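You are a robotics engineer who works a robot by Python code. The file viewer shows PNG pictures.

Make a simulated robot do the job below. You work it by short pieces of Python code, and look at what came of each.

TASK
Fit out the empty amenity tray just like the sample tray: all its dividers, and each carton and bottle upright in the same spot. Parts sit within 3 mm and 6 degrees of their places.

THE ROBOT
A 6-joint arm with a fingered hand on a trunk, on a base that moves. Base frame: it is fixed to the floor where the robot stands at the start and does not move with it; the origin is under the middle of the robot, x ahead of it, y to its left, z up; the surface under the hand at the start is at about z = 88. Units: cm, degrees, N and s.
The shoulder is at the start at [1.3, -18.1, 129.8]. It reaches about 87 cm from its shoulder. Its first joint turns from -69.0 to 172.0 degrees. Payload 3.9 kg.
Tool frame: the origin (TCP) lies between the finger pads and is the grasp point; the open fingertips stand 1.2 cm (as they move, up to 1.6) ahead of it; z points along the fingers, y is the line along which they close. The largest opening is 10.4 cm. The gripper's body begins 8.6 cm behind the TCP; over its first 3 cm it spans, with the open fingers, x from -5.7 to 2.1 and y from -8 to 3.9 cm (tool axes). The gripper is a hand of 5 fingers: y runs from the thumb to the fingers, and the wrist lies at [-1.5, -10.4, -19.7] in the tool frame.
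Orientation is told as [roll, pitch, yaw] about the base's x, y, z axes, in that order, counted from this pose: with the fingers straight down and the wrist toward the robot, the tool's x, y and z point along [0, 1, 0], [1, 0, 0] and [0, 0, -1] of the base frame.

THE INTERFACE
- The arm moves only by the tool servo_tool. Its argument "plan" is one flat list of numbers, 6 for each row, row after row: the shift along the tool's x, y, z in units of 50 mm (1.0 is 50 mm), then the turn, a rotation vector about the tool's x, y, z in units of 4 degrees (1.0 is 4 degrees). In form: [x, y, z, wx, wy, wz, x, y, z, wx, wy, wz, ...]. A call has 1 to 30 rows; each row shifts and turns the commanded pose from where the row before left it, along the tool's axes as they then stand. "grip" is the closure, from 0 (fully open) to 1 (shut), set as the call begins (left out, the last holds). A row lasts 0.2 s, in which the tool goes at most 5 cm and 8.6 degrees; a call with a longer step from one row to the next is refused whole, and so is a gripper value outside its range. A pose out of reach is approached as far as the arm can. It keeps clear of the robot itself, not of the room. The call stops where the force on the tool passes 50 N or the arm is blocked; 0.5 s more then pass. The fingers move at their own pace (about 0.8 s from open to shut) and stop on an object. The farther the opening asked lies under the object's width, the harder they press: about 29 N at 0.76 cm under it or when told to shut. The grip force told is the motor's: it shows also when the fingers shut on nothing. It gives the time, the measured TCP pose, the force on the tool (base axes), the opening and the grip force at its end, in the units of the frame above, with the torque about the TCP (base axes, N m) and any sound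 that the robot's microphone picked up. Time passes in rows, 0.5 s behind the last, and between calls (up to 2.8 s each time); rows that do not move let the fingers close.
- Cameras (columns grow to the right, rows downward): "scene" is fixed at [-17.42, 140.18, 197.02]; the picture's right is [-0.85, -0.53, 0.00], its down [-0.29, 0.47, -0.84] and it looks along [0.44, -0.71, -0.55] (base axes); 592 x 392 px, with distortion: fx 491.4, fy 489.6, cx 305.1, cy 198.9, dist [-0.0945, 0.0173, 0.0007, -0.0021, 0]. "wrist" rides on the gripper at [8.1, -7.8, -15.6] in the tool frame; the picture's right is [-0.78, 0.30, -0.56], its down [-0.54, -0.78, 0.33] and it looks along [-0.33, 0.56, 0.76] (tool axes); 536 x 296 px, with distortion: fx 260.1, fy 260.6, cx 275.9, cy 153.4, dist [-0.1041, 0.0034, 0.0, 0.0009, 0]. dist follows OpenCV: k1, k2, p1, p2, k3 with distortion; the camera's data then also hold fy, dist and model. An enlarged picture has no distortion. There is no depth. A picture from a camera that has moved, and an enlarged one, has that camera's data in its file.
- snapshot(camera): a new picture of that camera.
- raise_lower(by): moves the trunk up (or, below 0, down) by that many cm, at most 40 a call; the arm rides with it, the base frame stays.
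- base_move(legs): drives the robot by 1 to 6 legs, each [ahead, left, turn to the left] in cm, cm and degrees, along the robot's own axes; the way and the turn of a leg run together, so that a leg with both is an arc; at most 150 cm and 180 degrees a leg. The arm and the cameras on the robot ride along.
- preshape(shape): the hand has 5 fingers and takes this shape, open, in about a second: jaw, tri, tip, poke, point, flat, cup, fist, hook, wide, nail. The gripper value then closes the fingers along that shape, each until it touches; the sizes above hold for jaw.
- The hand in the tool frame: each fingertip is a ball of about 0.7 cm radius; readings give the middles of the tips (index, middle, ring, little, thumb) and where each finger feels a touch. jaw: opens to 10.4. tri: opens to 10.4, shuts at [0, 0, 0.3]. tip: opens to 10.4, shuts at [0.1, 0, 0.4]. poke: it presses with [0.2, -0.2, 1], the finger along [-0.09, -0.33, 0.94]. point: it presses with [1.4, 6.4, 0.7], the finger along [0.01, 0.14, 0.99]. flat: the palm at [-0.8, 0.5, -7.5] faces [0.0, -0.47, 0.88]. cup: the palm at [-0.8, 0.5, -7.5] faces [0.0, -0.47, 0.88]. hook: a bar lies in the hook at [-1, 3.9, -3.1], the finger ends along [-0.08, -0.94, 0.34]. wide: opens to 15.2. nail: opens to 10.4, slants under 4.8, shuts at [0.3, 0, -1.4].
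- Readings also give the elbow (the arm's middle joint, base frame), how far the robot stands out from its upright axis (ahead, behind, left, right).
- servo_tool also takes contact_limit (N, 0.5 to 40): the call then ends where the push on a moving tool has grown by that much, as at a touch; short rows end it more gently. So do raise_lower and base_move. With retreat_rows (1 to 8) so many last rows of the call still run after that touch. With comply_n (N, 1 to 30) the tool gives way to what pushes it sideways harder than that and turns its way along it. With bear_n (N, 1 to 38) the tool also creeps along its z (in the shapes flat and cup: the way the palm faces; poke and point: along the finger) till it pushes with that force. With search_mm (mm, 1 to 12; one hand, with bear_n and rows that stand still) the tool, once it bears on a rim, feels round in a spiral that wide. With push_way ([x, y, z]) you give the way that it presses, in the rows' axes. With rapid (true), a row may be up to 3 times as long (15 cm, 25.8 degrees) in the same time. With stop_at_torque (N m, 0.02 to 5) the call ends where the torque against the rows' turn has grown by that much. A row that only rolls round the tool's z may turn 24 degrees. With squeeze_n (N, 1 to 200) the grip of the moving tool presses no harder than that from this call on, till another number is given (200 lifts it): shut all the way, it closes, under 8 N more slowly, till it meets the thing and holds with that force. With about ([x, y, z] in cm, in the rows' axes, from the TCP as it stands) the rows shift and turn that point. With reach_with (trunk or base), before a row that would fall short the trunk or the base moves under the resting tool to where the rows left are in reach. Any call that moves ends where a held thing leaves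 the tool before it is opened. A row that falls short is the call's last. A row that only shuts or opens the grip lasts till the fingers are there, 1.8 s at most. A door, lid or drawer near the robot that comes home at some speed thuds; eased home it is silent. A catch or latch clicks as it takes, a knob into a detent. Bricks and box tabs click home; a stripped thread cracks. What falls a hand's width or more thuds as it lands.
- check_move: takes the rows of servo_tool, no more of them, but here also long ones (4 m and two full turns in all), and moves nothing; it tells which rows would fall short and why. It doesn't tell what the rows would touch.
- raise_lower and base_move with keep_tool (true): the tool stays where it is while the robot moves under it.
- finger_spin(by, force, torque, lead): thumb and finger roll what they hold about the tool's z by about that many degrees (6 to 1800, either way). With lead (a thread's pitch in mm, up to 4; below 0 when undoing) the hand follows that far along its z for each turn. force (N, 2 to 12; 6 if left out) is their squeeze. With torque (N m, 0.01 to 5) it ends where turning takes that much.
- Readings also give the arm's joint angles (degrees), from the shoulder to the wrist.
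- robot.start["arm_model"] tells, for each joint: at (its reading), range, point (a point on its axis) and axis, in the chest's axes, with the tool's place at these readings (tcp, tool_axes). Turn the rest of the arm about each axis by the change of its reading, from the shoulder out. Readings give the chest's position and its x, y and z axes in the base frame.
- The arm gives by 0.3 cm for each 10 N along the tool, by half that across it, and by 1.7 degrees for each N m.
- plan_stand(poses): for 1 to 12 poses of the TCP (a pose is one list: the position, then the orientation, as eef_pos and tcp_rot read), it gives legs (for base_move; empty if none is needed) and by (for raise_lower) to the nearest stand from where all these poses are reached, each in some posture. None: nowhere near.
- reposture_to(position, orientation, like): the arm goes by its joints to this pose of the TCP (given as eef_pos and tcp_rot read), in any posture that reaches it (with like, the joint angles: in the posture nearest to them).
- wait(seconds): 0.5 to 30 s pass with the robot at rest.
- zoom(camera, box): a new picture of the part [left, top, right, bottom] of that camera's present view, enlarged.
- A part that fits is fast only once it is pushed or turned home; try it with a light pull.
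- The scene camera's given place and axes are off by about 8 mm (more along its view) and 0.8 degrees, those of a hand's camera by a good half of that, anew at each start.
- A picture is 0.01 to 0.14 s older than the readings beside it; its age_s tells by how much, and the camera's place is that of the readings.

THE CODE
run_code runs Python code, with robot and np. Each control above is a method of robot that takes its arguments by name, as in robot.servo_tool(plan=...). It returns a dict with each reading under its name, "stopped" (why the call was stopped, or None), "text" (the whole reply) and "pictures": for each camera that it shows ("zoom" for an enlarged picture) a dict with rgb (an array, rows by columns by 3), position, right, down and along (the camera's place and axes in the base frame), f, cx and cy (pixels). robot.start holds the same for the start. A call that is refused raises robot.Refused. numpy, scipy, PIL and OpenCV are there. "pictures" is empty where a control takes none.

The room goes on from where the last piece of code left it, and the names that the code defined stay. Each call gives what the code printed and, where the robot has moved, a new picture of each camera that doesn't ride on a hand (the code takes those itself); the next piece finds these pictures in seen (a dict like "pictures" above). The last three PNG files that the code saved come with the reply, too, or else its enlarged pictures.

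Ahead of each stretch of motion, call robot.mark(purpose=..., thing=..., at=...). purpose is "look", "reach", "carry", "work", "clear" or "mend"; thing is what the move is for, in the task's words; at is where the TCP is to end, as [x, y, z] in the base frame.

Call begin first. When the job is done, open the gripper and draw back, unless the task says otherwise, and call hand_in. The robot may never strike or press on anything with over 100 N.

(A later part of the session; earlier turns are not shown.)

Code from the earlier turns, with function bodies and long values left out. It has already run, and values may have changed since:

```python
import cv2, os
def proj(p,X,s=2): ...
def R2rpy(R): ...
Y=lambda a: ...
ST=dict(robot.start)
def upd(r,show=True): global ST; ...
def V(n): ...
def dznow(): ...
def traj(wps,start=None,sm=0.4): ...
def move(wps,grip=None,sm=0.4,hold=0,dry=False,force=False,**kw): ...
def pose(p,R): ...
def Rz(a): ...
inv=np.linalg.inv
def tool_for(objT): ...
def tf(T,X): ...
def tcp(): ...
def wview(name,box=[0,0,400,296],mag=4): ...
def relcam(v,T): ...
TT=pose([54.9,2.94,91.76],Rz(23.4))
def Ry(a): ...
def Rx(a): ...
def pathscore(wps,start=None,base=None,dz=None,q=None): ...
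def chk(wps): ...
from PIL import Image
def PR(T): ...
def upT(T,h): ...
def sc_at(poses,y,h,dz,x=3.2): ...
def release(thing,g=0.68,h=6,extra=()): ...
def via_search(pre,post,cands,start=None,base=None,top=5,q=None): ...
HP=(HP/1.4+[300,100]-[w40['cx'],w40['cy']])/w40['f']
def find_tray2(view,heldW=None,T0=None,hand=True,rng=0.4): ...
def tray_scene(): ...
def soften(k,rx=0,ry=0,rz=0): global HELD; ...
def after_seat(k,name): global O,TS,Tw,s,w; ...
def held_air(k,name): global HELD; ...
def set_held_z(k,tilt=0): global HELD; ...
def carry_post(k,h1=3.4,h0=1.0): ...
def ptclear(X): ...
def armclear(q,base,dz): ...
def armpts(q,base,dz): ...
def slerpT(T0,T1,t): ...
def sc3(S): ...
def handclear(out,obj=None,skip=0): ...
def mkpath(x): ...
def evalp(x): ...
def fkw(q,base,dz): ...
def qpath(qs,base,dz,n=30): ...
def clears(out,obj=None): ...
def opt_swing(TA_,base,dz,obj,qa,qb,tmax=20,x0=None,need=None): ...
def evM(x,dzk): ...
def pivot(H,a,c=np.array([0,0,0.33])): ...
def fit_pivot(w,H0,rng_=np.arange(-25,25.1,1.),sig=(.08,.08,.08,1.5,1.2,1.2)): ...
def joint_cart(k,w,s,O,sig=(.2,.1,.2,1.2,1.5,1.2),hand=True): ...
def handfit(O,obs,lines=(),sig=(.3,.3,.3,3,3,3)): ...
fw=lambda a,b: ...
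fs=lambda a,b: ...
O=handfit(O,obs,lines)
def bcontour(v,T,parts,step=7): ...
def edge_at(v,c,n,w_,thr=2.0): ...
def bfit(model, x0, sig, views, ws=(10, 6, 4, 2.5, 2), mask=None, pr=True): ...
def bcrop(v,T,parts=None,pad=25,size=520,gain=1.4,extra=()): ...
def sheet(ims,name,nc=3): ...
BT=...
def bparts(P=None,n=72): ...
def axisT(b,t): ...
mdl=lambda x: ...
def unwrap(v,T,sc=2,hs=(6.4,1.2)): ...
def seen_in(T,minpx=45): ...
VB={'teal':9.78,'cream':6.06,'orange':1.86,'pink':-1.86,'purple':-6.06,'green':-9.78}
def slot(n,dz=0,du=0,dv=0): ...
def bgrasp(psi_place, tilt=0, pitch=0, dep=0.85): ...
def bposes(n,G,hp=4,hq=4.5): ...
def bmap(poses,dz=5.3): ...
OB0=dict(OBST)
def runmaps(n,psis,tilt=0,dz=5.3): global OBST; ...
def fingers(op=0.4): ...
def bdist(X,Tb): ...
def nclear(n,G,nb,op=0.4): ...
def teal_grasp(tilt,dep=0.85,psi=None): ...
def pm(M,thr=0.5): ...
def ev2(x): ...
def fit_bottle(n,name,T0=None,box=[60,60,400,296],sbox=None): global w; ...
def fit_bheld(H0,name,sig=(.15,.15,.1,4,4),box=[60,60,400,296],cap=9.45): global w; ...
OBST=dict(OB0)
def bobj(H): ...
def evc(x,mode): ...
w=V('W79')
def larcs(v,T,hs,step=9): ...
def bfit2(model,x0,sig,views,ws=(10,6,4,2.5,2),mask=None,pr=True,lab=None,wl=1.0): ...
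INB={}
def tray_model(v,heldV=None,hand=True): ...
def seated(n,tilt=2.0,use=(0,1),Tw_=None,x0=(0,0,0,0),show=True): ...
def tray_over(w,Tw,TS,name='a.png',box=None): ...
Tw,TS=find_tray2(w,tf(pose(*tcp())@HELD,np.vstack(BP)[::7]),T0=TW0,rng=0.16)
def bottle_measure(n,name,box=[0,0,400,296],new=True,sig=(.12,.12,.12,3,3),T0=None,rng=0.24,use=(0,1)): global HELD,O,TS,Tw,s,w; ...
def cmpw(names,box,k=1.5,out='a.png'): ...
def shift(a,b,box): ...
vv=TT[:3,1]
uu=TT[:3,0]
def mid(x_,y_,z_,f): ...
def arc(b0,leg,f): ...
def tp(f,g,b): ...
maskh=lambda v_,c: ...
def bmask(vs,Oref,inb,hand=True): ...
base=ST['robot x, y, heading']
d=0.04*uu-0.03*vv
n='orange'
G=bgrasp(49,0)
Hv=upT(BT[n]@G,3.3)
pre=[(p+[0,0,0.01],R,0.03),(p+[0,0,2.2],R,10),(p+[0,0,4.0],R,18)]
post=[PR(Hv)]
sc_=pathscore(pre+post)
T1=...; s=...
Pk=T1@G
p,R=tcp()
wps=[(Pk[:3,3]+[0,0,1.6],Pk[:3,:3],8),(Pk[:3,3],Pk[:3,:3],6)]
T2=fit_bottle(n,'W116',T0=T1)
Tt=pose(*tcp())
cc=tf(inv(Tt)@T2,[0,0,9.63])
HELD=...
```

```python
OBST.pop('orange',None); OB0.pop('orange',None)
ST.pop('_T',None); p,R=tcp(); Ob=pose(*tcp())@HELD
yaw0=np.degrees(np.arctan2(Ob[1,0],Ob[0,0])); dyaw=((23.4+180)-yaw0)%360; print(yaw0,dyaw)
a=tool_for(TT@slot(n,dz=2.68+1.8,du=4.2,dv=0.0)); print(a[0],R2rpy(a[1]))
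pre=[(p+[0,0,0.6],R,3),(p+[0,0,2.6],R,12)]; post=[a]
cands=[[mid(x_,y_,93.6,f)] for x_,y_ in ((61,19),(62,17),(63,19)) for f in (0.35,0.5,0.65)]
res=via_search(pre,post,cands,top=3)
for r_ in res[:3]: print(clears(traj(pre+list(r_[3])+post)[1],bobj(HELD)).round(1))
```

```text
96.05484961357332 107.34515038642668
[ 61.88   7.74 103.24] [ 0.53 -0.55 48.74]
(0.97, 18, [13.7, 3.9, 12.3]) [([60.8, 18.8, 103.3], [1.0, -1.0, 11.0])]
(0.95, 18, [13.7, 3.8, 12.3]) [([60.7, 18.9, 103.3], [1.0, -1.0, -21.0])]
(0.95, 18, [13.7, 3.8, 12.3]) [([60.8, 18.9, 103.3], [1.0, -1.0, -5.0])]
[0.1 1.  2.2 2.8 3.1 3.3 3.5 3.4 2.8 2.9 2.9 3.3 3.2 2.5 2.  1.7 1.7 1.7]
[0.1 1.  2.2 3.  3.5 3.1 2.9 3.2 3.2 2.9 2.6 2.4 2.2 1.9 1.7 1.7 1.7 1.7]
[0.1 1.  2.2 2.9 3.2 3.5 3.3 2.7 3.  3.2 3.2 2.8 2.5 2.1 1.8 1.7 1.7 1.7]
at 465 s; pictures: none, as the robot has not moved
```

```python
wps=pre+[mid(61.5,18.5,93.6,0.65)]+post
c_=chk(wps); print(c_,pathscore(wps),clears(traj(wps)[1],bobj(HELD)).round(1))
robot.mark(purpose="carry",thing="orange bottle",at=list(map(float,tool_for(TT@slot(n))[0])))
if c_.startswith('every'):
    r=move(wps); TW0=pose([54.88,3.0,91.8],Rz(23.42))
    bottle_measure(n,'W118',use=(0,),rng=0.32); tray_over(w,Tw,TS,'b.png',box=[400,300,1800,1575]); Image.fromarray(s['rgb']).save('c.png')
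```

```text
every row is in reach (array([13.7,  3.9, 12.3]), 18) [0.1 1.  2.2 2.8 3.1 3.3 3.5 3.1 2.7 2.7 3.1 3.5 3.4 2.7 2.1 1.7 1.7 1.7]
rows 18 min margin 14 at 2, max dq 14, lowest elbow [ 17.24  37.11 103.66] end q [ 50.  41.  48.  61. -90. -65.]
stop None t 468.7 p [61.98, 7.92, 103.3] rot [0.8, -0.5, 49.1] F [0.0, -0.2, -1.2] M [0.0, -0.02, 0.02] gap 1.76 gf 11.4
   q [50.3, 40.7, 0.0, 49.5, 60.6, -90.6, -63.6] base [3.08, 52.83, 6.2] trunk [-45.1, 0.6] {'touch': [[0.64, 1.12, 0.38], [-0.6, 1.14, 0.27], None, None, [-0.04, -1.01, 0.31]]}
   err [0.1  0.18 0.06] [0.14 0.23 0.36]
tray moved by (u,v,yaw) [0.01 0.07 0.03]
tray 3.72 [54.91  2.88 91.9 ] [ 0.22  0.21 23.26] 21
bfit [(89, 0.31, 0.85)]
dx [ 0.07  0.05 -0.1   0.31 -0.16] | bottom [ 4.24 -0.12  1.68] cap [ 4.23 -0.08 11.13] tilt 0.3 label 0.4
cap in tool [0.13 0.14 0.34]
at 469 s; pictures: scene, a.png, b.png, c.png
```

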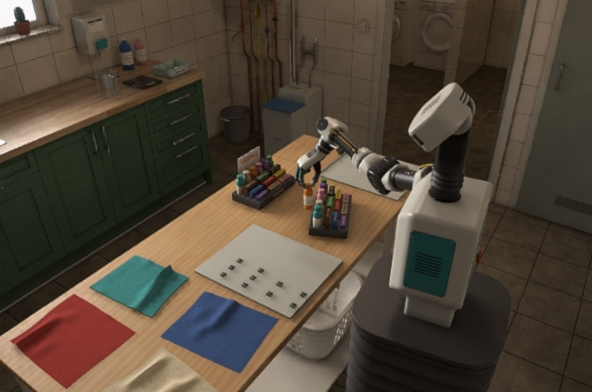

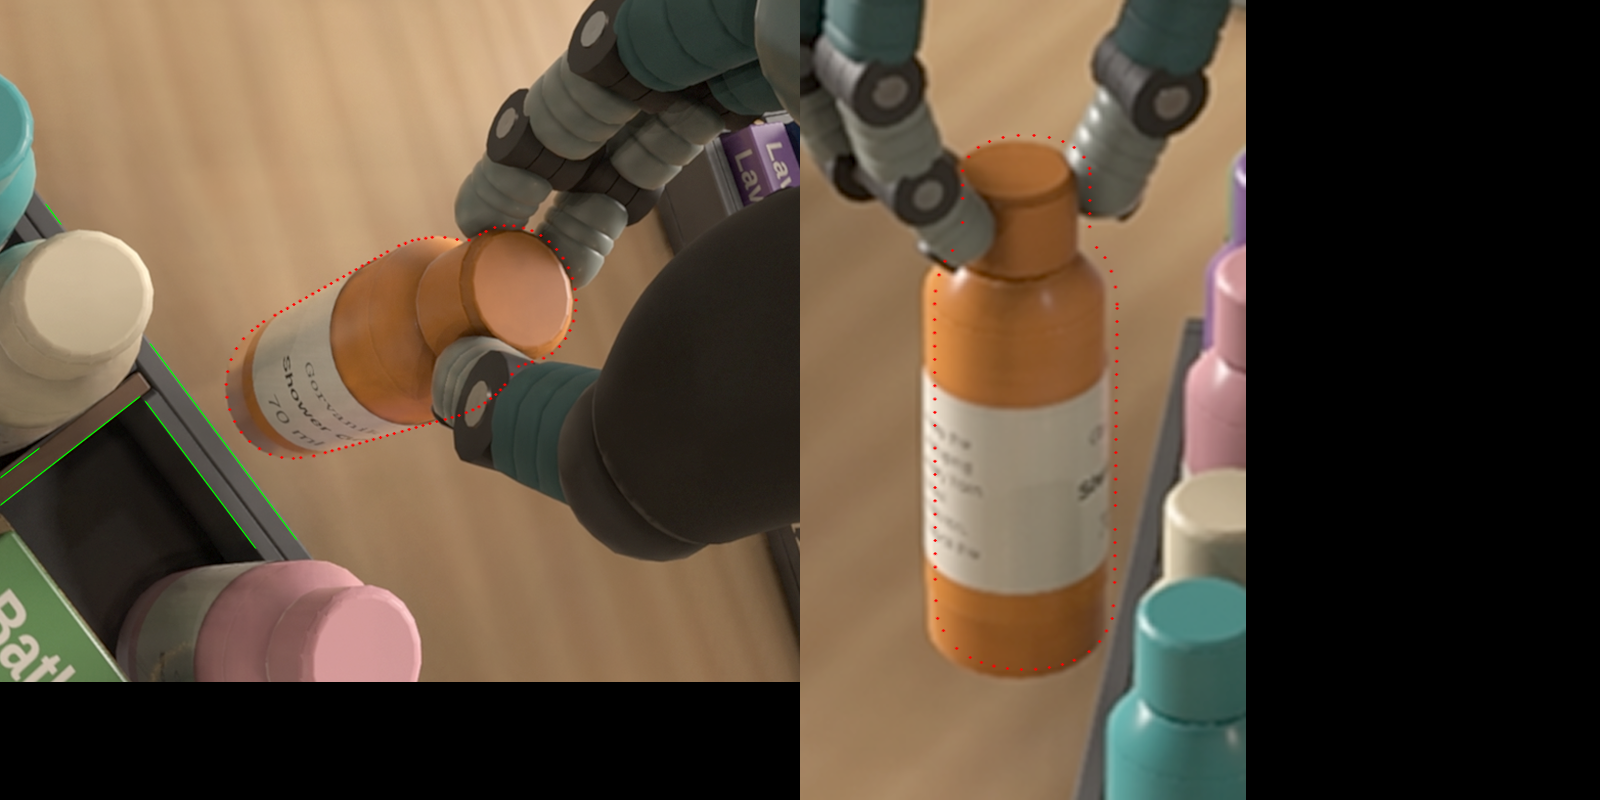

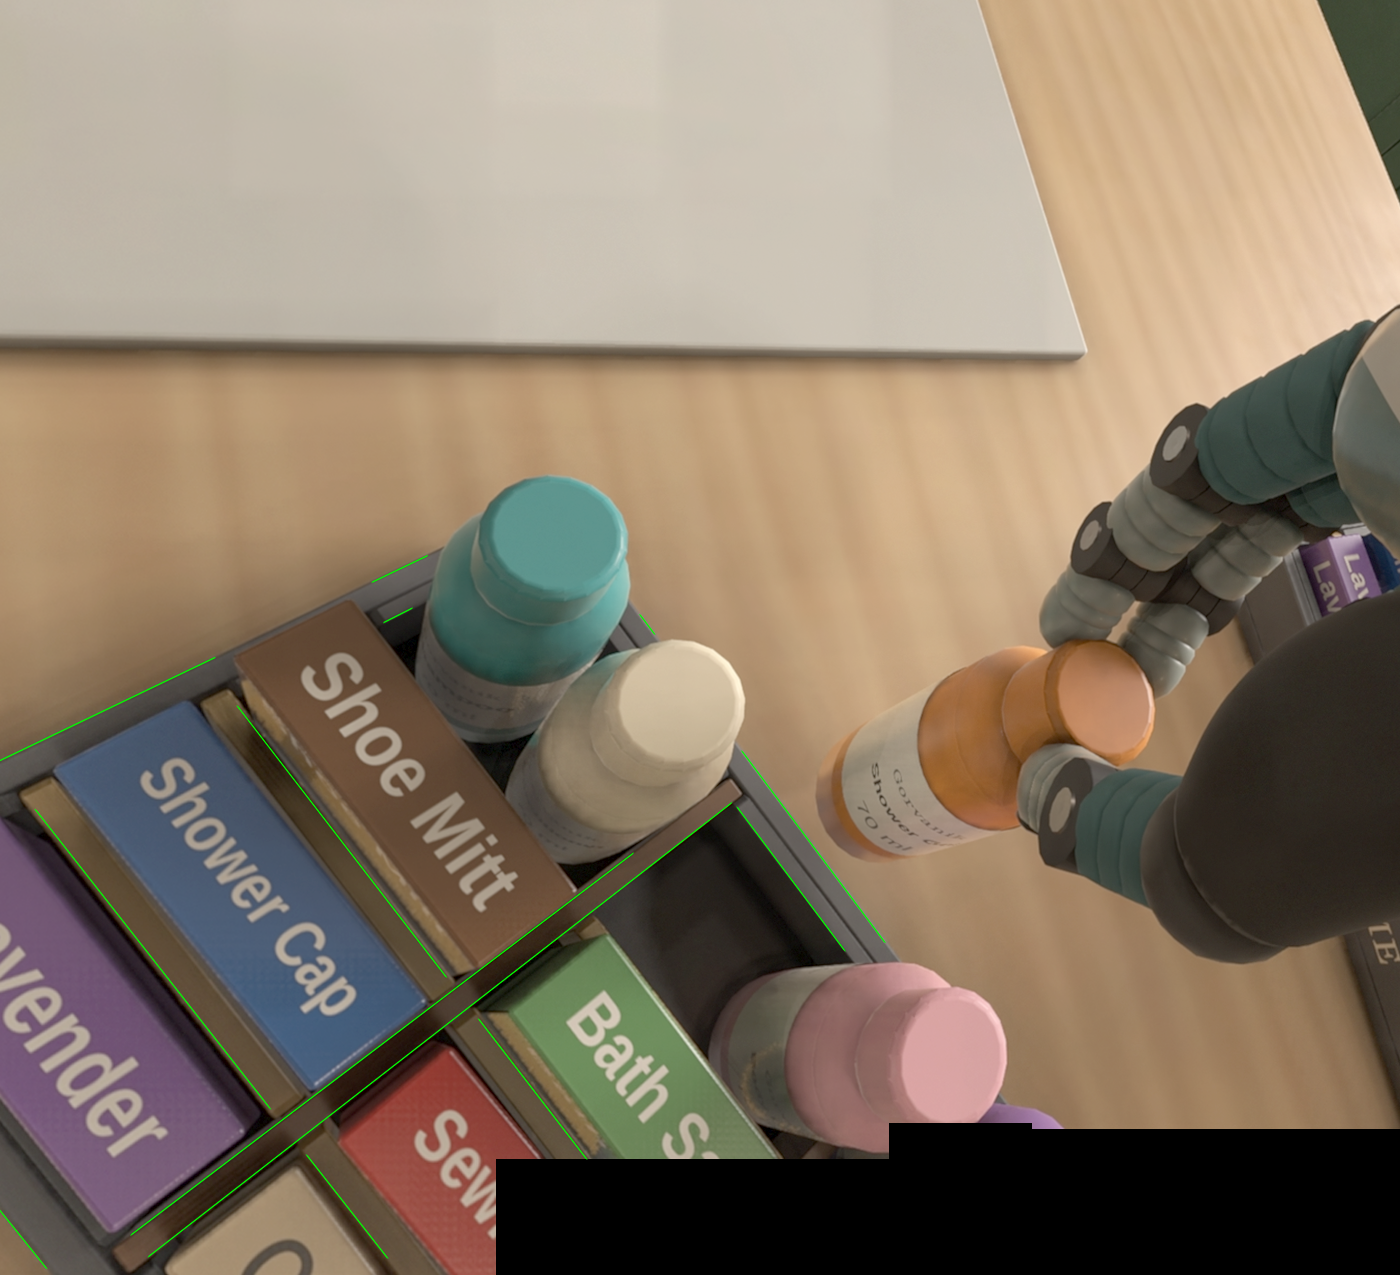

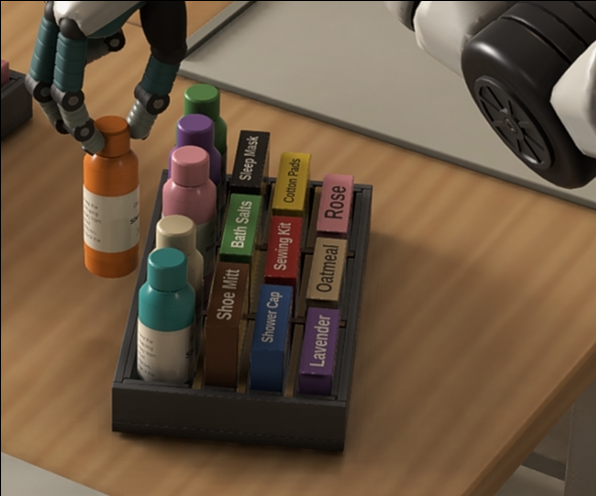

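```python
bottle_measure(n,'W118',new=False,use=(0,1),rng=0.16,T0=Tw,sig=(.25,.25,.25,3,3))
for k_ in ('teal','cream','pink'): print(k_); _=seated(k_,tilt=0.01,show=False)
H118=HELD.copy(); print('finger room',nclear(n,inv(HELD),['pink','cream']))
```

```text
tray 3.59 [54.92  2.88 91.89] [ 0.36  0.4  23.25] 22
bfit [(89, 0.55, 0.72), (107, 0.64, 0.76)]
dx [-0.24  0.07 -0.27 -0.28 -1.04] | bottom [ 4.29 -0.14  1.45] cap [ 4.43 -0.12 10.9 ] tilt 0.8 label 0.4
cap in tool [-0.04  0.32  0.6 ]
teal
bfit [(84, 0.6, 0.74)]
wrist foot [-0.18  0.02] cap [-0.18  0.02]
bfit [(90, 0.57, 0.9)]
scene foot [-0.08 -0.03] cap [-0.08 -0.03]
cream
bfit [(72, 0.75, 0.68)]
wrist foot [-0.24  0.06] cap [-0.24  0.06]
bfit [(48, 0.54, 0.9)]
scene foot [-0.17 -0.09] cap [-0.17 -0.09]
pink
bfit [(86, 0.76, 0.76)]
wrist foot [-0.14 -0.14] cap [-0.14 -0.14]
bfit [(54, 0.41, 0.96)]
scene foot [-0.11 -0.29] cap [-0.11 -0.29]
finger room 0.9625187445906298
at 469 s; pictures: a.png
```

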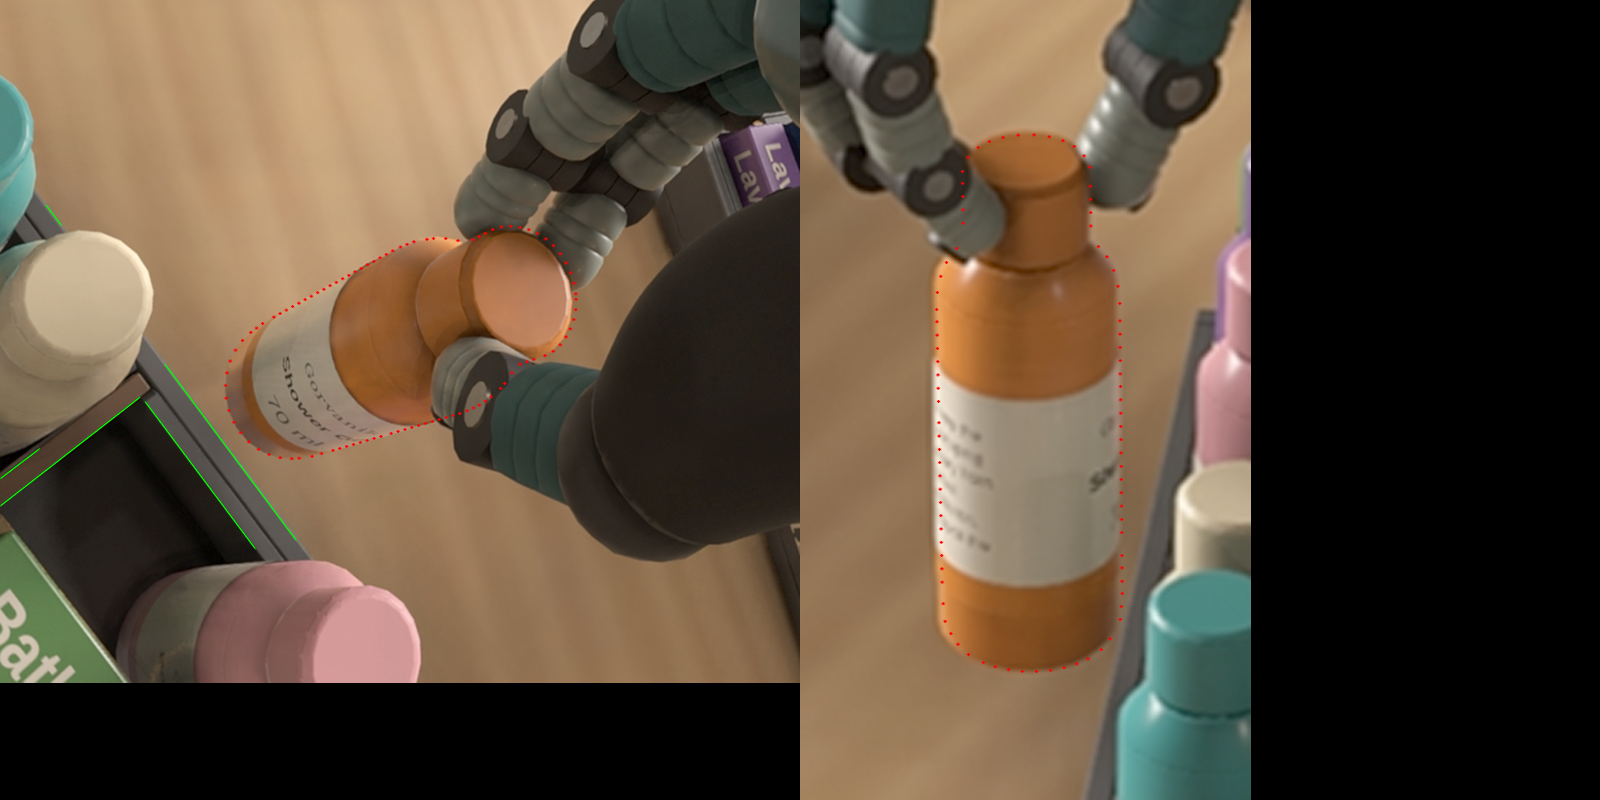

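```python
Tw=pose([54.83,2.86,91.85],Rz(23.35)); Tt=pose(*tcp()); print((inv(Tw)@Tt@HELD)[:3,3]-[4.25,VB[n],0])
a=tool_for(Tw@slot(n,dz=2.68+1.3,du=0.8,dv=0.05)); b=tool_for(Tw@slot(n,dz=2.68+0.7,du=0.05,dv=-0.03))
wps=[(a[0],a[1],5),(b[0],b[1],2.5)]; print(R2rpy(b[1]),pathscore(wps),chk(wps))
r=move(wps,sm=0.2,contact_limit=3); TW0=Tw.copy()
bottle_measure(n,'W119',sig=(.12,.12,.12,1,1),use=(0,1)); tray_over(w,Tw,TS,'b.png',box=[400,300,1800,1575])
for k_ in ('teal','cream','pink'): print(k_); _=seated(k_,tilt=0.01,show=False)
```

```text
[ 4.4  -0.18  1.44]
[ 0.05 -1.65 48.7 ] (array([24.8,  3.7, 17.9]), 8) every row is in reach
rows 7 min margin 25 at 0, max dq 5, lowest elbow [ 23.93  11.72 119.33] end q [ 36.  49.  62.  74. -87. -60.]
stop None t 471.1 p [57.85, 6.31, 102.62] rot [0.0, -1.6, 48.9] F [0.1, 0.3, -0.2] M [0.0, 0.0, -0.02] gap 1.76 gf 11.5
   q [35.1, 49.3, 0.0, 65.2, 73.8, -87.3, -57.7] base [3.09, 52.83, 6.2] trunk [-45.1, 0.6] {'touch': [[0.58, 1.1, 0.25], [-0.58, 1.04, 0.27], None, None, [0.04, -0.98, 0.35]]}
   err [0.05 0.29 0.02] [-0.07 -0.    0.2 ]
tray moved by (u,v,yaw) [-0.    0.08 -0.04]
tray 3.55 [54.86  3.04 92.12] [-0.04  0.03 23.37] 16
bfit [(84, 0.77, 0.69), (60, 0.65, 0.82)]
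dx [-0.01 -0.   -0.19  0.19  0.45] | bottom [ 0.18 -0.04  0.43] cap [ 0.11 -0.01  9.88] tilt 0.5 label 0.1
cap in tool [-0.04  0.32  0.8 ]
teal
bfit [(72, 0.66, 0.83)]
wrist foot [-0.26 -0.05] cap [-0.26 -0.05]
bfit [(92, 0.5, 0.86)]
scene foot [-0.07 -0.02] cap [-0.07 -0.02]
cream
bfit [(68, 0.59, 0.85)]
wrist foot [-0.35  0.03] cap [-0.35  0.03]
bfit [(50, 0.48, 0.92)]
scene foot [-0.18 -0.1 ] cap [-0.18 -0.1 ]
pink
bfit [(49, 0.59, 0.9)]
wrist foot [-0.26 -0.09] cap [-0.26 -0.09]
bfit [(45, 0.63, 0.87)]
scene foot [-0.17 -0.15] cap [-0.17 -0.15]
at 471 s; pictures: scene, a.png, b.png
```

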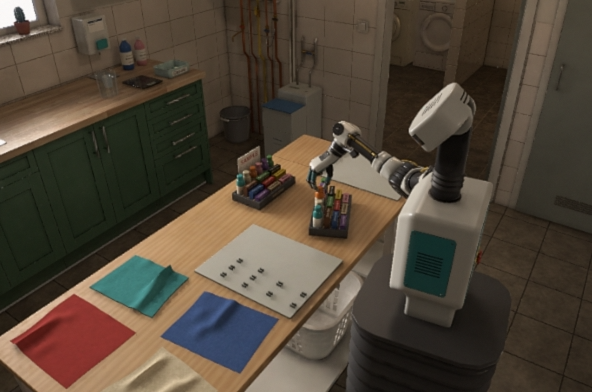

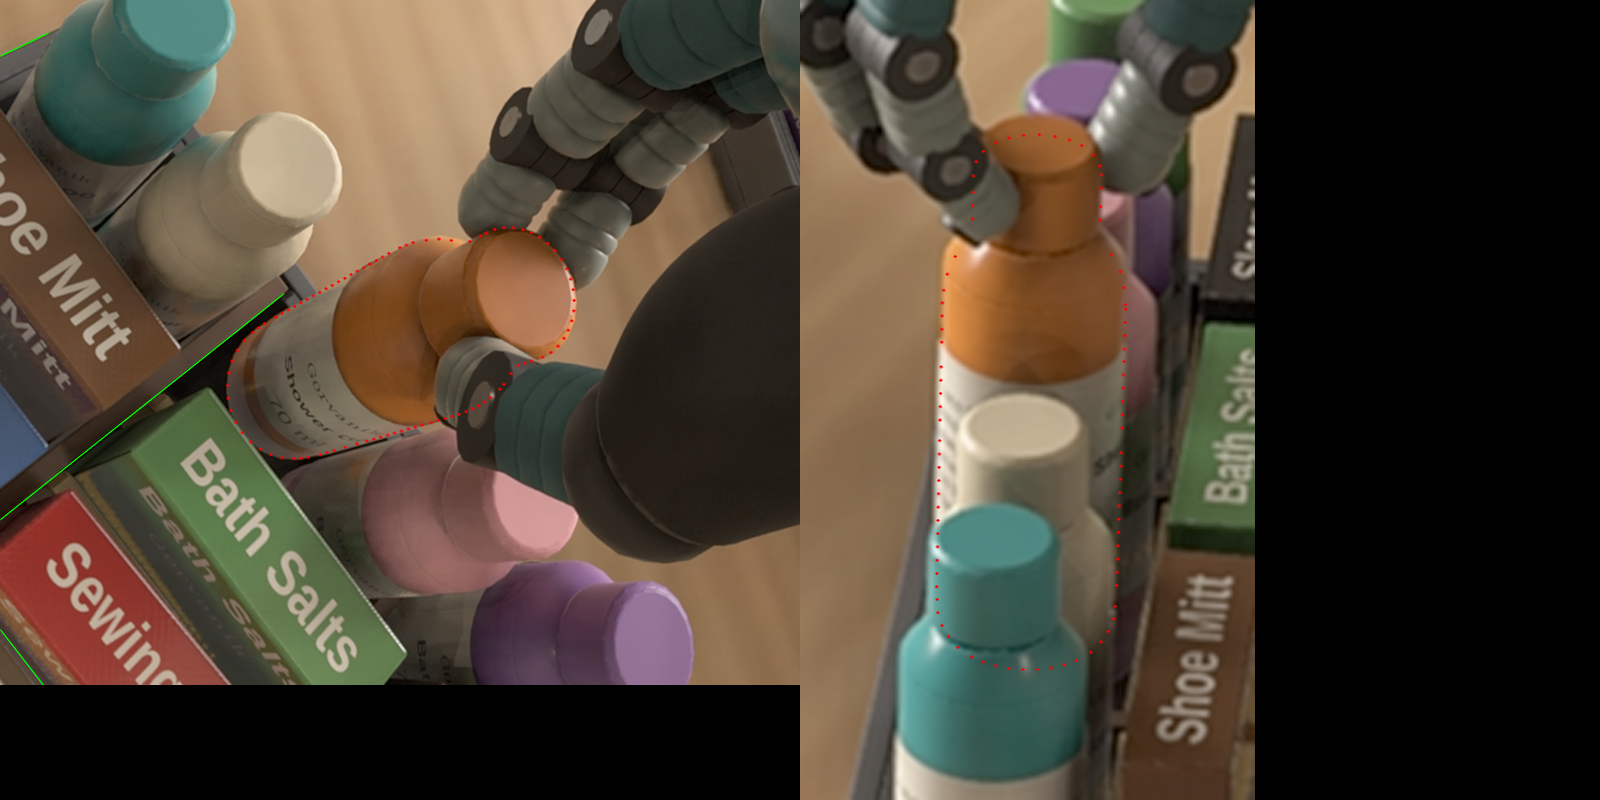

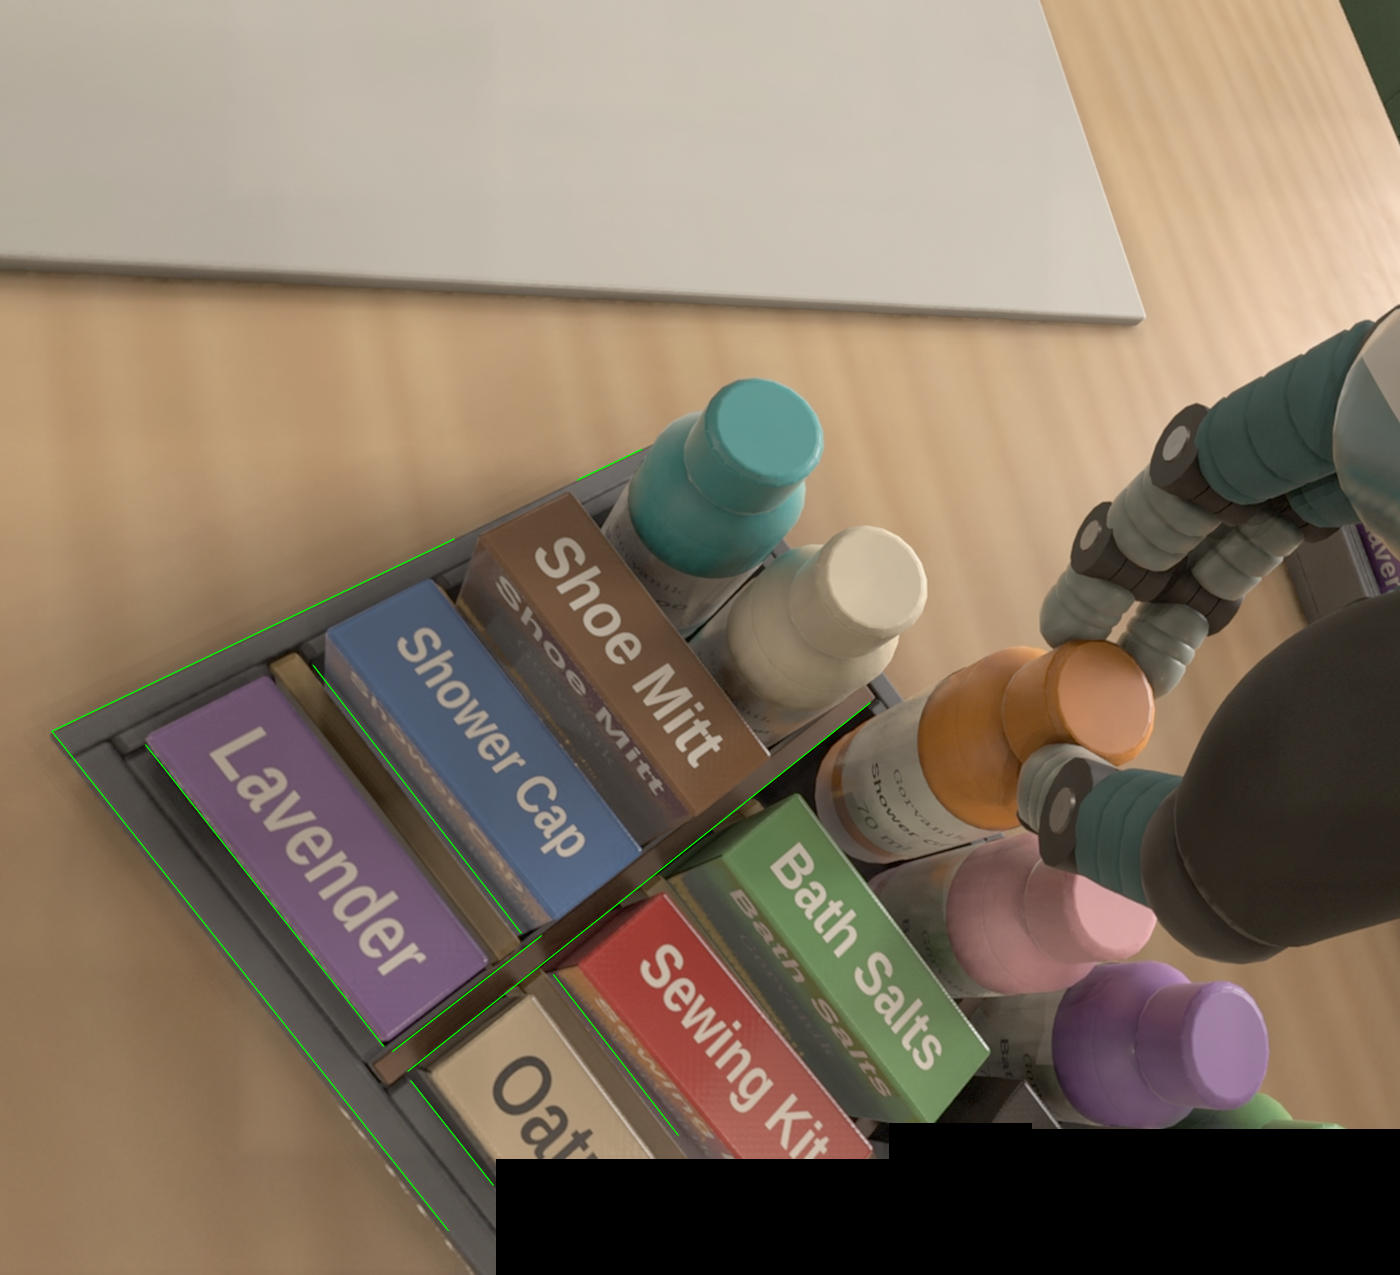

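```python
Hk=HELD.copy(); Twk=Tw.copy(); bottle_measure(n,'W119',new=False,sig=(.3,.05,.4,.5,.5),use=(1,),T0=Twk,rng=0.0); du_=O[0,3]-4.25; zb=O[2,3]; HELD=Hk
print(du_,zb)
if abs(du_-0.14)<0.13:
    p,R=tcp(); d=-(0.5*(du_+0.14)+0.02)*uu+0.0*vv
    r=move([(p+d+[0,0,-0.35],R,1.3),(p+d+[0,0,-(zb+2.68-0.6)],R,3)],sm=0.2,contact_limit=3.0)
    bottle_measure(n,'W120',sig=(.3,.1,.4,.5,.5),use=(1,),T0=pose([54.85,3.0,91.95],Rz(23.4)))
```

```text
tray 3.49 [54.86  3.04 92.13] [-0.07  0.05 23.37] 17
bfit [(74, 0.5, 0.96)]
dx [-0.02  0.    0.42 -0.01  0.1 ] | bottom [ 0.22 -0.04  0.84] cap [ 0.12 -0.02 10.29] tilt 0.6 label 0.1
cap in tool [-0.05  0.35  0.38]
0.21596415373133038 0.8407740899014673
rows 7 min margin 28 at 0, max dq 3, lowest elbow [ 23.97  12.31 118.52] end q [ 35.  48.  59.  73. -85. -63.]
stop None t 473.1 p [57.72, 6.06, 99.58] rot [0.1, -1.7, 48.9] F [0.2, 0.1, -0.9] M [0.04, 0.01, -0.05] gap 1.76 gf 11.9
   q [34.3, 47.7, 0.0, 61.6, 73.0, -84.9, -61.4] base [3.08, 52.83, 6.2] trunk [-45.1, 0.6] {'touch': [[0.62, 1.14, 0.36], [-0.51, 1.11, 0.29], None, None, [0.06, -1.05, 0.2]]}
   err [ 0.03 -0.11 -0.28] [ 0.12 -0.02  0.07]
tray moved by (u,v,yaw) [0.   0.07 0.02]
tray 3.43 [54.87  2.92 91.85] [-0.03 -0.05 23.37] 17
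bfit [(49, 0.38, 0.92)]
dx [ 0.1   0.01  0.32  0.06 -0.14] | bottom [-0.08 -0.16 -2.09] cap [-0.11 -0.1   7.36] tilt 0.4 label 0.2
cap in tool [-0.    0.23  0.48]
at 473 s; pictures: scene, a.png
```

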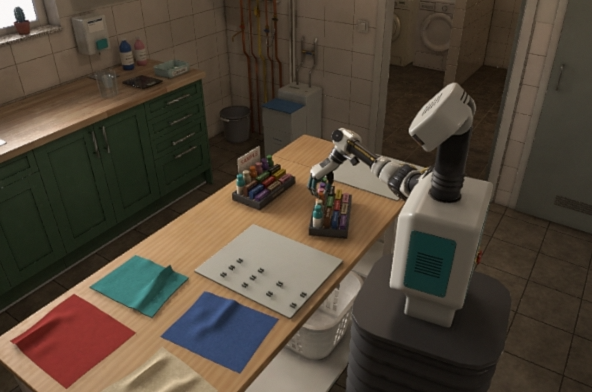

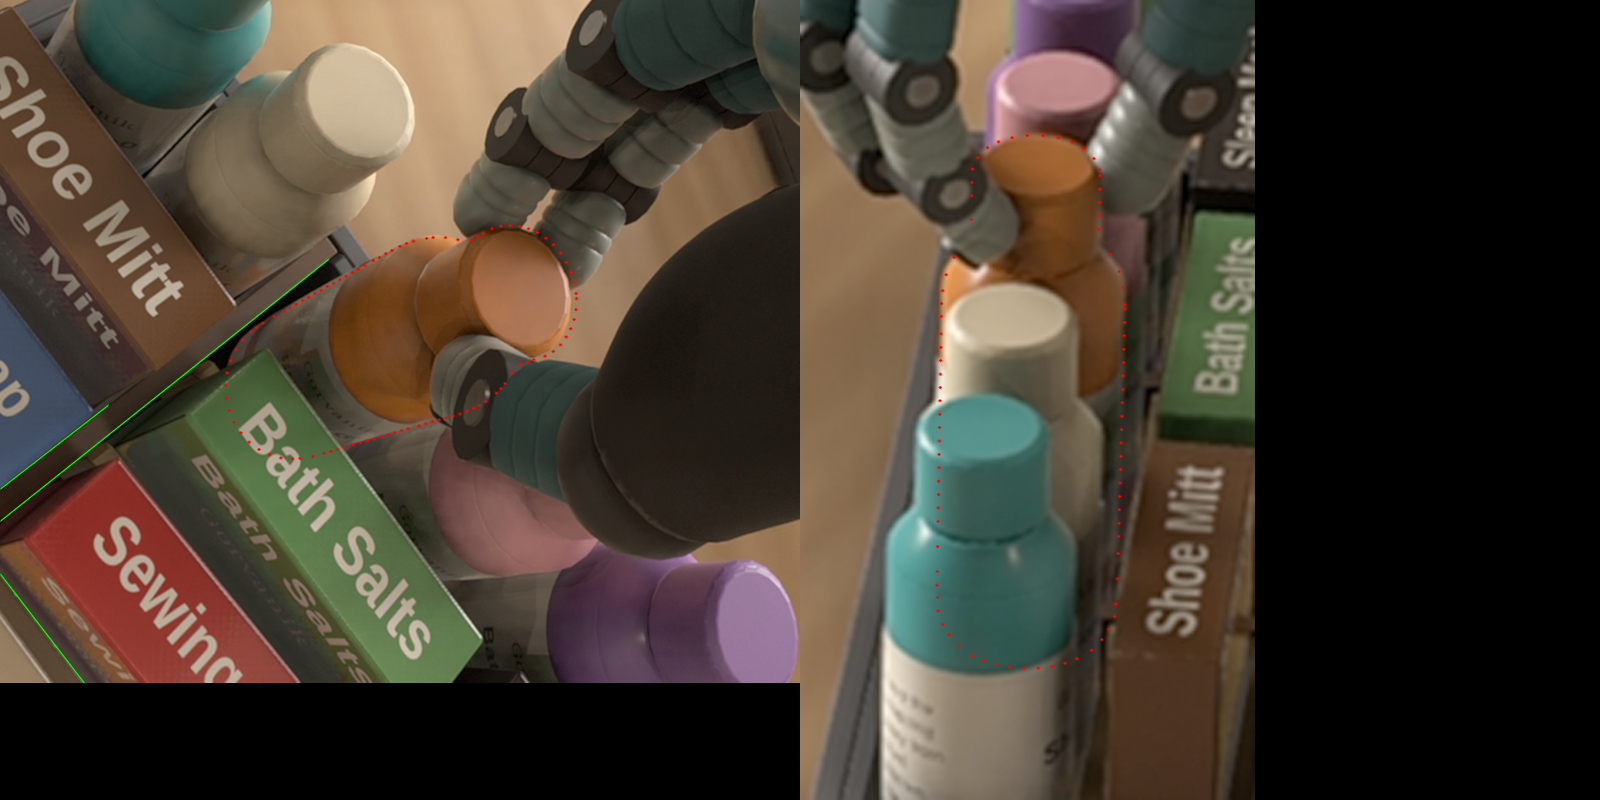

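```python
p,R=tcp(); d=0.1*uu+0.13*vv
r=move([(p+d+[0,0,-0.35],R,1.3),(p+d+[0,0,-1.2],R,1.3)],sm=0.2,contact_limit=2.0)
bottle_measure(n,'W121',sig=(.2,.1,.3,.5,.5),use=(0,1),T0=pose([54.85,3.0,91.9],Rz(23.4)))
for k_ in ('teal','cream','pink','purple'): print(k_); _=seated(k_,tilt=0.01,show=False)
print('orange'); _=seated(n,tilt=0.6)
```

```text
rows 6 min margin 30 at 0, max dq 4, lowest elbow [ 24.45  12.86 118.29] end q [ 36.  47.  57.  72. -84. -65.]
stop stopped in row 5: the force on the tool changed by as much as was asked; the commanded pose now lies on the row's line, as far along as the tool got t 474.6 p [57.8, 6.14, 99.23] rot [0.0, -1.7, 48.9] F [0.0, -0.9, 0.7] M [0.0, 0.0, -0.02] gap 1.78 gf 12.1
   q [34.1, 47.3, 0.0, 61.2, 72.7, -84.5, -61.8] base [3.09, 52.83, 6.2] trunk [-45.1, 0.6] {'touch': [[0.6, 1.14, 0.29], [-0.57, 1.16, 0.28], None, None, [0.0, -1.02, 0.37]]}
   err [-0.05 -0.01  0.74] [ 0.13 -0.08 -0.03]
tray moved by (u,v,yaw) [-0.    0.09 -0.03]
tray 3.43 [54.77  2.92 91.95] [ 0.04 -0.06 23.4 ] 16
bfit [(62, 0.57, 0.69), (46, 0.38, 0.91)]
dx [ 0.04 -0.03 -0.02 -0.29 -0.13] | bottom [-0.04  0.03 -2.63] cap [-0.07  0.04  6.82] tilt 0.2 label 0.2
cap in tool [0.04 0.21 0.49]
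teal
bfit [(91, 0.87, 0.68)]
wrist foot [-0.13 -0.03] cap [-0.13 -0.03]
bfit [(90, 0.49, 0.88)]
scene foot [-0.08 -0.02] cap [-0.08 -0.02]
cream
bfit [(86, 0.76, 0.83)]
wrist foot [-0.2   0.04] cap [-0.2   0.04]
bfit [(51, 0.49, 0.94)]
scene foot [-0.15 -0.09] cap [-0.15 -0.09]
pink
bfit [(30, 0.77, 0.77)]
wrist foot [-0.12 -0.15] cap [-0.12 -0.15]
bfit [(51, 0.69, 0.82)]
scene foot [-0.05 -0.29] cap [-0.05 -0.29]
purple
bfit [(45, 0.51, 0.98)]
wrist foot [-0.02  0.14] cap [-0.02  0.14]
bfit [(43, 0.49, 0.86)]
scene foot [-0.02 -0.05] cap [-0.02 -0.05]
orange
bfit [(62, 0.55, 0.69)]
wrist foot [-0.04  0.02] cap [-0.04  0.03]
bfit [(42, 0.36, 0.98)]
scene foot [-0.05 -0.1 ] cap [-0.01 -0.1 ]
at 475 s; pictures: scene, a.png
```

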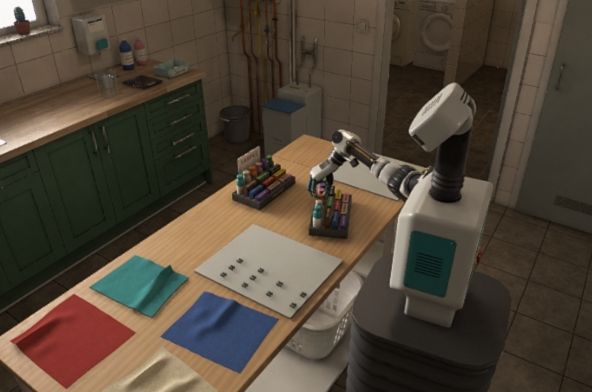

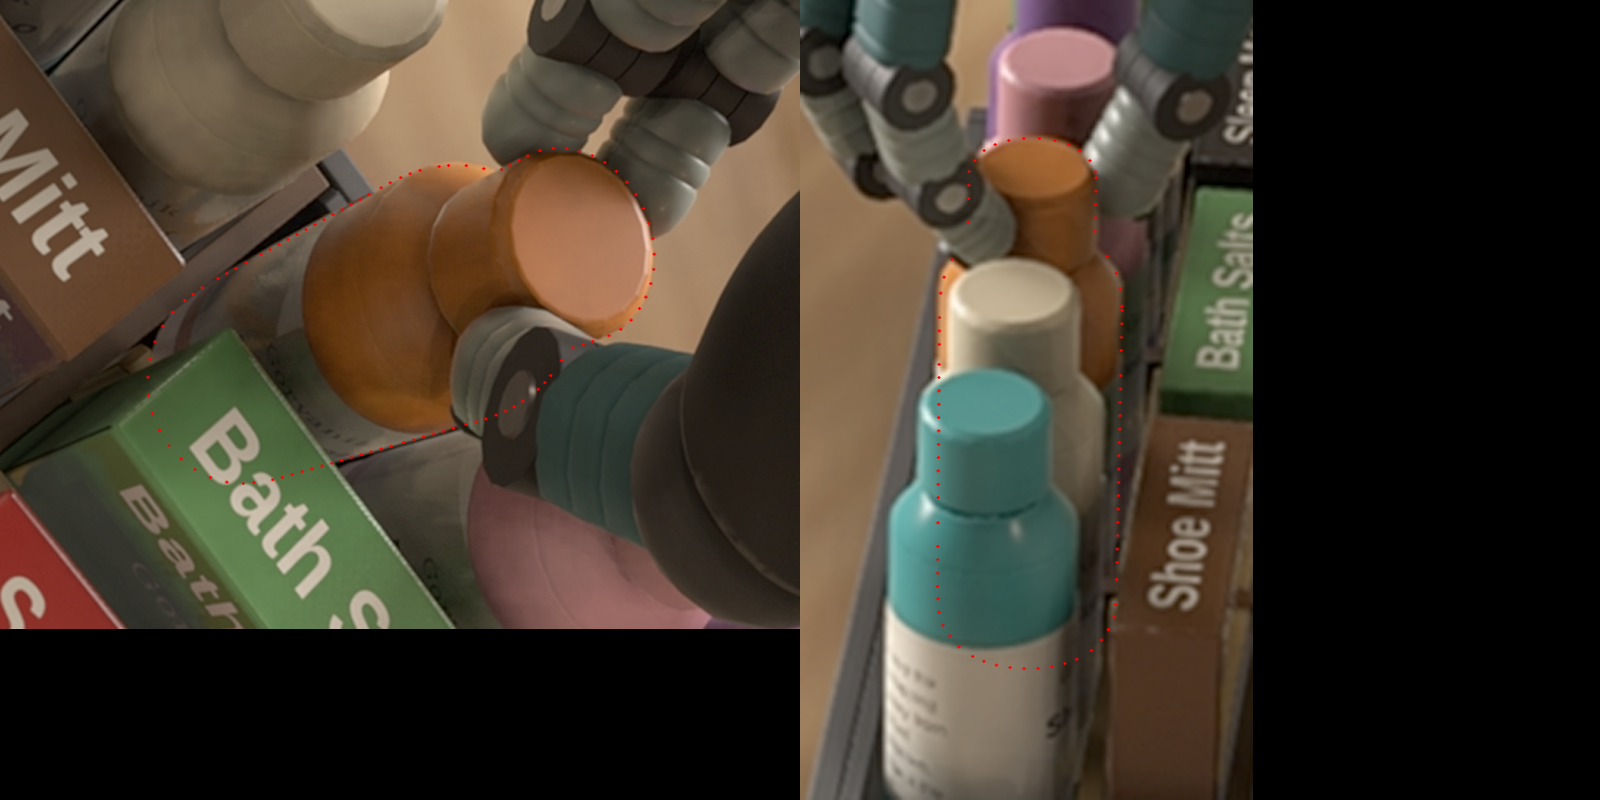

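```python
INB['orange']=slot('orange',0,-0.04,0); OBST['orange_in']=tf(TT@INB['orange'],[0,0,10.48])
Tp=pose(*tcp()); wrel=relcam(w,Tp); ST.pop('_T',None); p,R=tcp()
pts=np.vstack([tf(TT,np.array([[a,b,0] for a in(-7,7) for b in(-12.6,12.6)]))]+[tf(TT@T,[0,0,10.5])[None] for T in INB.values()]+[tf(TT,np.array([[0,b,4.1] for b in(-11,11)]))])
hpoly=(HP*w['f']+[w['cx'],w['cy']]).astype(np.float32)
def vis(p_,R_):
    v=relcam(wrel,inv(pose(p_,R_))); U=proj(v,pts,1); X=(U-[w['cx'],w['cy']])/w['f']
    m=np.minimum.reduce([X[:,0]+1.05,0.56-np.abs(X[:,1]),[-cv2.pointPolygonTest(hpoly,(float(a),float(b)),True)/w['f'] for a,b in U]]); return m.min()
res=[]
for x_ in (50,54,58,62):
  for y_ in (-6,-2,2,6):
    for z_ in (110,114,118):
      for ya in (0,15,30,49):
        for tl in (0,-10,10):
            R_=Y(ya)@Ry(tl); m=vis(np.array([x_,y_,z_]),R_)
            if m>0.02: res.append((round(np.linalg.norm(np.array([x_,y_,z_])-p)+0.15*abs(ya-49)+0.2*abs(tl),1),round(m,2),x_,y_,z_,ya,tl))
res.sort()
for r_ in res[:14]:
    wps=[(p+[0,0,2.2],R,10),(p+[0,0,4.5],R),(np.array(r_[2:5],float),Y(r_[5])@Ry(r_[6]))]; print(r_,pathscore(wps))
```

```text
(np.float64(19.1), np.float64(0.04), 58, -6, 114, 49, 0) (array([-99.,   0.,   0.]), 7)
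(np.float64(21.5), np.float64(0.05), 54, -6, 114, 49, -10) (array([21.7,  3.3, 15.8]), 9)
(np.float64(22.3), np.float64(0.02), 54, -6, 114, 30, 0) (array([24.1,  3.4, 15.8]), 9)
(np.float64(22.4), np.float64(0.04), 58, -6, 118, 49, 0) (array([-99.,   0.,   0.]), 7)
(np.float64(22.7), np.float64(0.03), 54, -6, 118, 49, 0) (array([-99.,   0.,   0.]), 9)
(np.float64(22.8), np.float64(0.02), 54, -2, 118, 49, -10) (array([23.2,  3.8, 15.8]), 9)
(np.float64(24.6), np.float64(0.02), 54, -2, 114, 0, 0) (array([-99.,   0.,   0.]), 11)
(np.float64(24.7), np.float64(0.11), 54, -6, 118, 49, -10) (array([16.1,  3.2, 15.8]), 10)
(np.float64(25.5), np.float64(0.04), 50, -6, 114, 30, -10) (array([-99.,   0.,   0.]), 8)
(np.float64(25.5), np.float64(0.07), 54, -6, 118, 30, 0) (array([18.5,  3.3, 15.8]), 10)
(np.float64(25.7), np.float64(0.02), 50, -2, 114, 15, -10) (array([-99.,   0.,   0.]), 7)
(np.float64(25.7), np.float64(0.03), 50, -6, 118, 49, -10) (array([27.1,  2.3, 15.8]), 10)
(np.float64(25.7), np.float64(0.05), 50, -6, 114, 15, 0) (array([-99.,   0.,   0.]), 8)
(np.float64(25.9), np.float64(0.04), 54, -2, 118, 15, 0) (array([28.4,  2.7, 15.8]), 9)
at 475 s; pictures: none, as the robot has not moved
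```

```python
res=[]
for x_ in (44,48,52,56):
  for y_ in (-2,2,6,10,14):
    for z_ in (111,115,119):
      for ya in (-20,0,20,35,49):
        for tl in (0,-12,-24):
          for pt in (0,-12,12):
            R_=Y(ya)@Rx(pt)@Ry(tl); m=vis(np.array([x_,y_,z_]),R_)
            if m>0.02: res.append((round(float(np.linalg.norm(np.array([x_,y_,z_])-p)+0.15*abs(ya-49)+0.15*abs(tl)+0.15*abs(pt)),1),round(float(m),2),x_,y_,z_,ya,tl,pt))
res.sort(); k=0
for r_ in res[:80]:
    wps=[(p+[0,0,2.2],R,10),(p+[0,0,4.5],R),(np.array(r_[2:5],float),Y(r_[5])@Rx(r_[7])@Ry(r_[6]))]; sc_=pathscore(wps)
    if sc_[0][0]>8 and sc_[0][1]>3.3: print(r_,sc_); k+=1
    if k>8: break
```

```text
(20.0, 0.03, 56, 2, 115, 49, -12, 12) (array([15.4,  5. , 15.7]), 8)
(21.4, 0.05, 56, -2, 115, 49, -12, 12) (array([14.8,  4.8, 15.8]), 8)
(23.5, 0.03, 56, -2, 115, 35, -12, 12) (array([18.9,  5. , 15.8]), 8)
(23.9, 0.08, 56, 2, 119, 49, -12, 12) (array([ 9.4,  5. , 15.8]), 9)
(25.1, 0.11, 56, -2, 119, 49, -12, 12) (array([ 9.2,  4.7, 15.8]), 9)
(25.8, 0.02, 52, -2, 119, 49, -12, 12) (array([16.1,  3.8, 15.8]), 9)
(26.0, 0.07, 56, 2, 119, 35, -12, 12) (array([12.3,  5. , 15.8]), 9)
(27.0, 0.02, 56, -2, 115, 0, 0, 12) (array([18.4,  5. , 15.8]), 11)
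(27.1, 0.05, 52, 6, 111, -20, -24, 0) (array([16.6,  3.9, 15.8]), 14)
at 475 s; pictures: none, as the robot has not moved
```

```python
ex=[(p+[0,0,4.5],R),(np.array([56,0.5,116.]),Y(46)@Rx(12)@Ry(-12))]; c_=chk([(p+[0,0,2.2],R,10)]+ex); print(c_)
if c_.startswith('every'):
    r=release('orange bottle',g=0.64,extra=ex)
    wview('W122',[0,0,400,296]); w=V('W122'); s=tray_scene()
    Tw,TS=find_tray2(w,None,T0=pose([54.85,2.95,91.85],Rz(23.4)),rng=0.32)
    U=proj(w,pts,1); lo=np.maximum(0,U.min(0)-60).astype(int); hi=(U.max(0)+60).astype(int)
    tray_over(w,Tw,TS,'a.png',box=[lo[0],lo[1],hi[0],hi[1]]); Image.fromarray(s['rgb']).save('b.png')
    for k_ in VB: print(k_); _=seated(k_,tilt=0.01,show=False)
```

```text
every row is in reach
rows 10 min margin 15 at 9, max dq 4, lowest elbow [ 24.23  12.57 118.43] end q [  43.   55.   76.   61. -100.  -53.]
stop None t 477.9 p [55.94, 0.55, 115.92] rot [-12.2, 12.0, 45.8] F [0.3, 0.4, -0.6] M [0.0, 0.01, 0.01] gap 3.73 gf 0.0
   q [42.6, 55.2, 0.0, 78.4, 61.0, -100.9, -51.3] base [3.09, 52.83, 6.2] trunk [-45.1, 0.6] {}
   err [-0.06  0.05 -0.08] [-0.14 -0.14 -0.16]
tray moved by (u,v,yaw) [0.   0.06 0.01]
tray 3.58 [54.92  3.23 91.64] [ 0.15 -0.02 23.49] 31
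teal
bfit [(54, 0.59, 0.85)]
wrist foot [-0.11 -0.02] cap [-0.11 -0.02]
bfit [(92, 0.6, 0.92)]
scene foot [-0.09 -0.03] cap [-0.09 -0.03]
cream
bfit [(51, 0.63, 0.75)]
wrist foot [-0.14  0.03] cap [-0.14  0.03]
bfit [(51, 0.43, 0.92)]
scene foot [-0.14 -0.11] cap [-0.14 -0.11]
orange
bfit [(56, 0.74, 0.66)]
wrist foot [ 0.02 -0.01] cap [ 0.02 -0.01]
bfit [(53, 0.52, 0.98)]
scene foot [ 0.01 -0.1 ] cap [ 0.01 -0.1 ]
pink
bfit [(48, 0.54, 0.85)]
wrist foot [-0.09 -0.2 ] cap [-0.09 -0.2 ]
bfit [(42, 0.33, 0.95)]
scene foot [-0.1  -0.32] cap [-0.1  -0.32]
purple
bfit [(49, 0.59, 0.84)]
wrist foot [-0.01  0.03] cap [-0.01  0.03]
bfit [(50, 0.35, 0.98)]
scene foot [ 0.01 -0.06] cap [ 0.01 -0.06]
green
bfit [(38, 0.44, 0.89)]
wrist foot [ 0.02 -0.12] cap [ 0.02 -0.12]
bfit [(43, 0.37, 0.98)]
scene foot [ 0.02 -0.14] cap [ 0.02 -0.14]
at 478 s; pictures: scene, a.png, b.png
```

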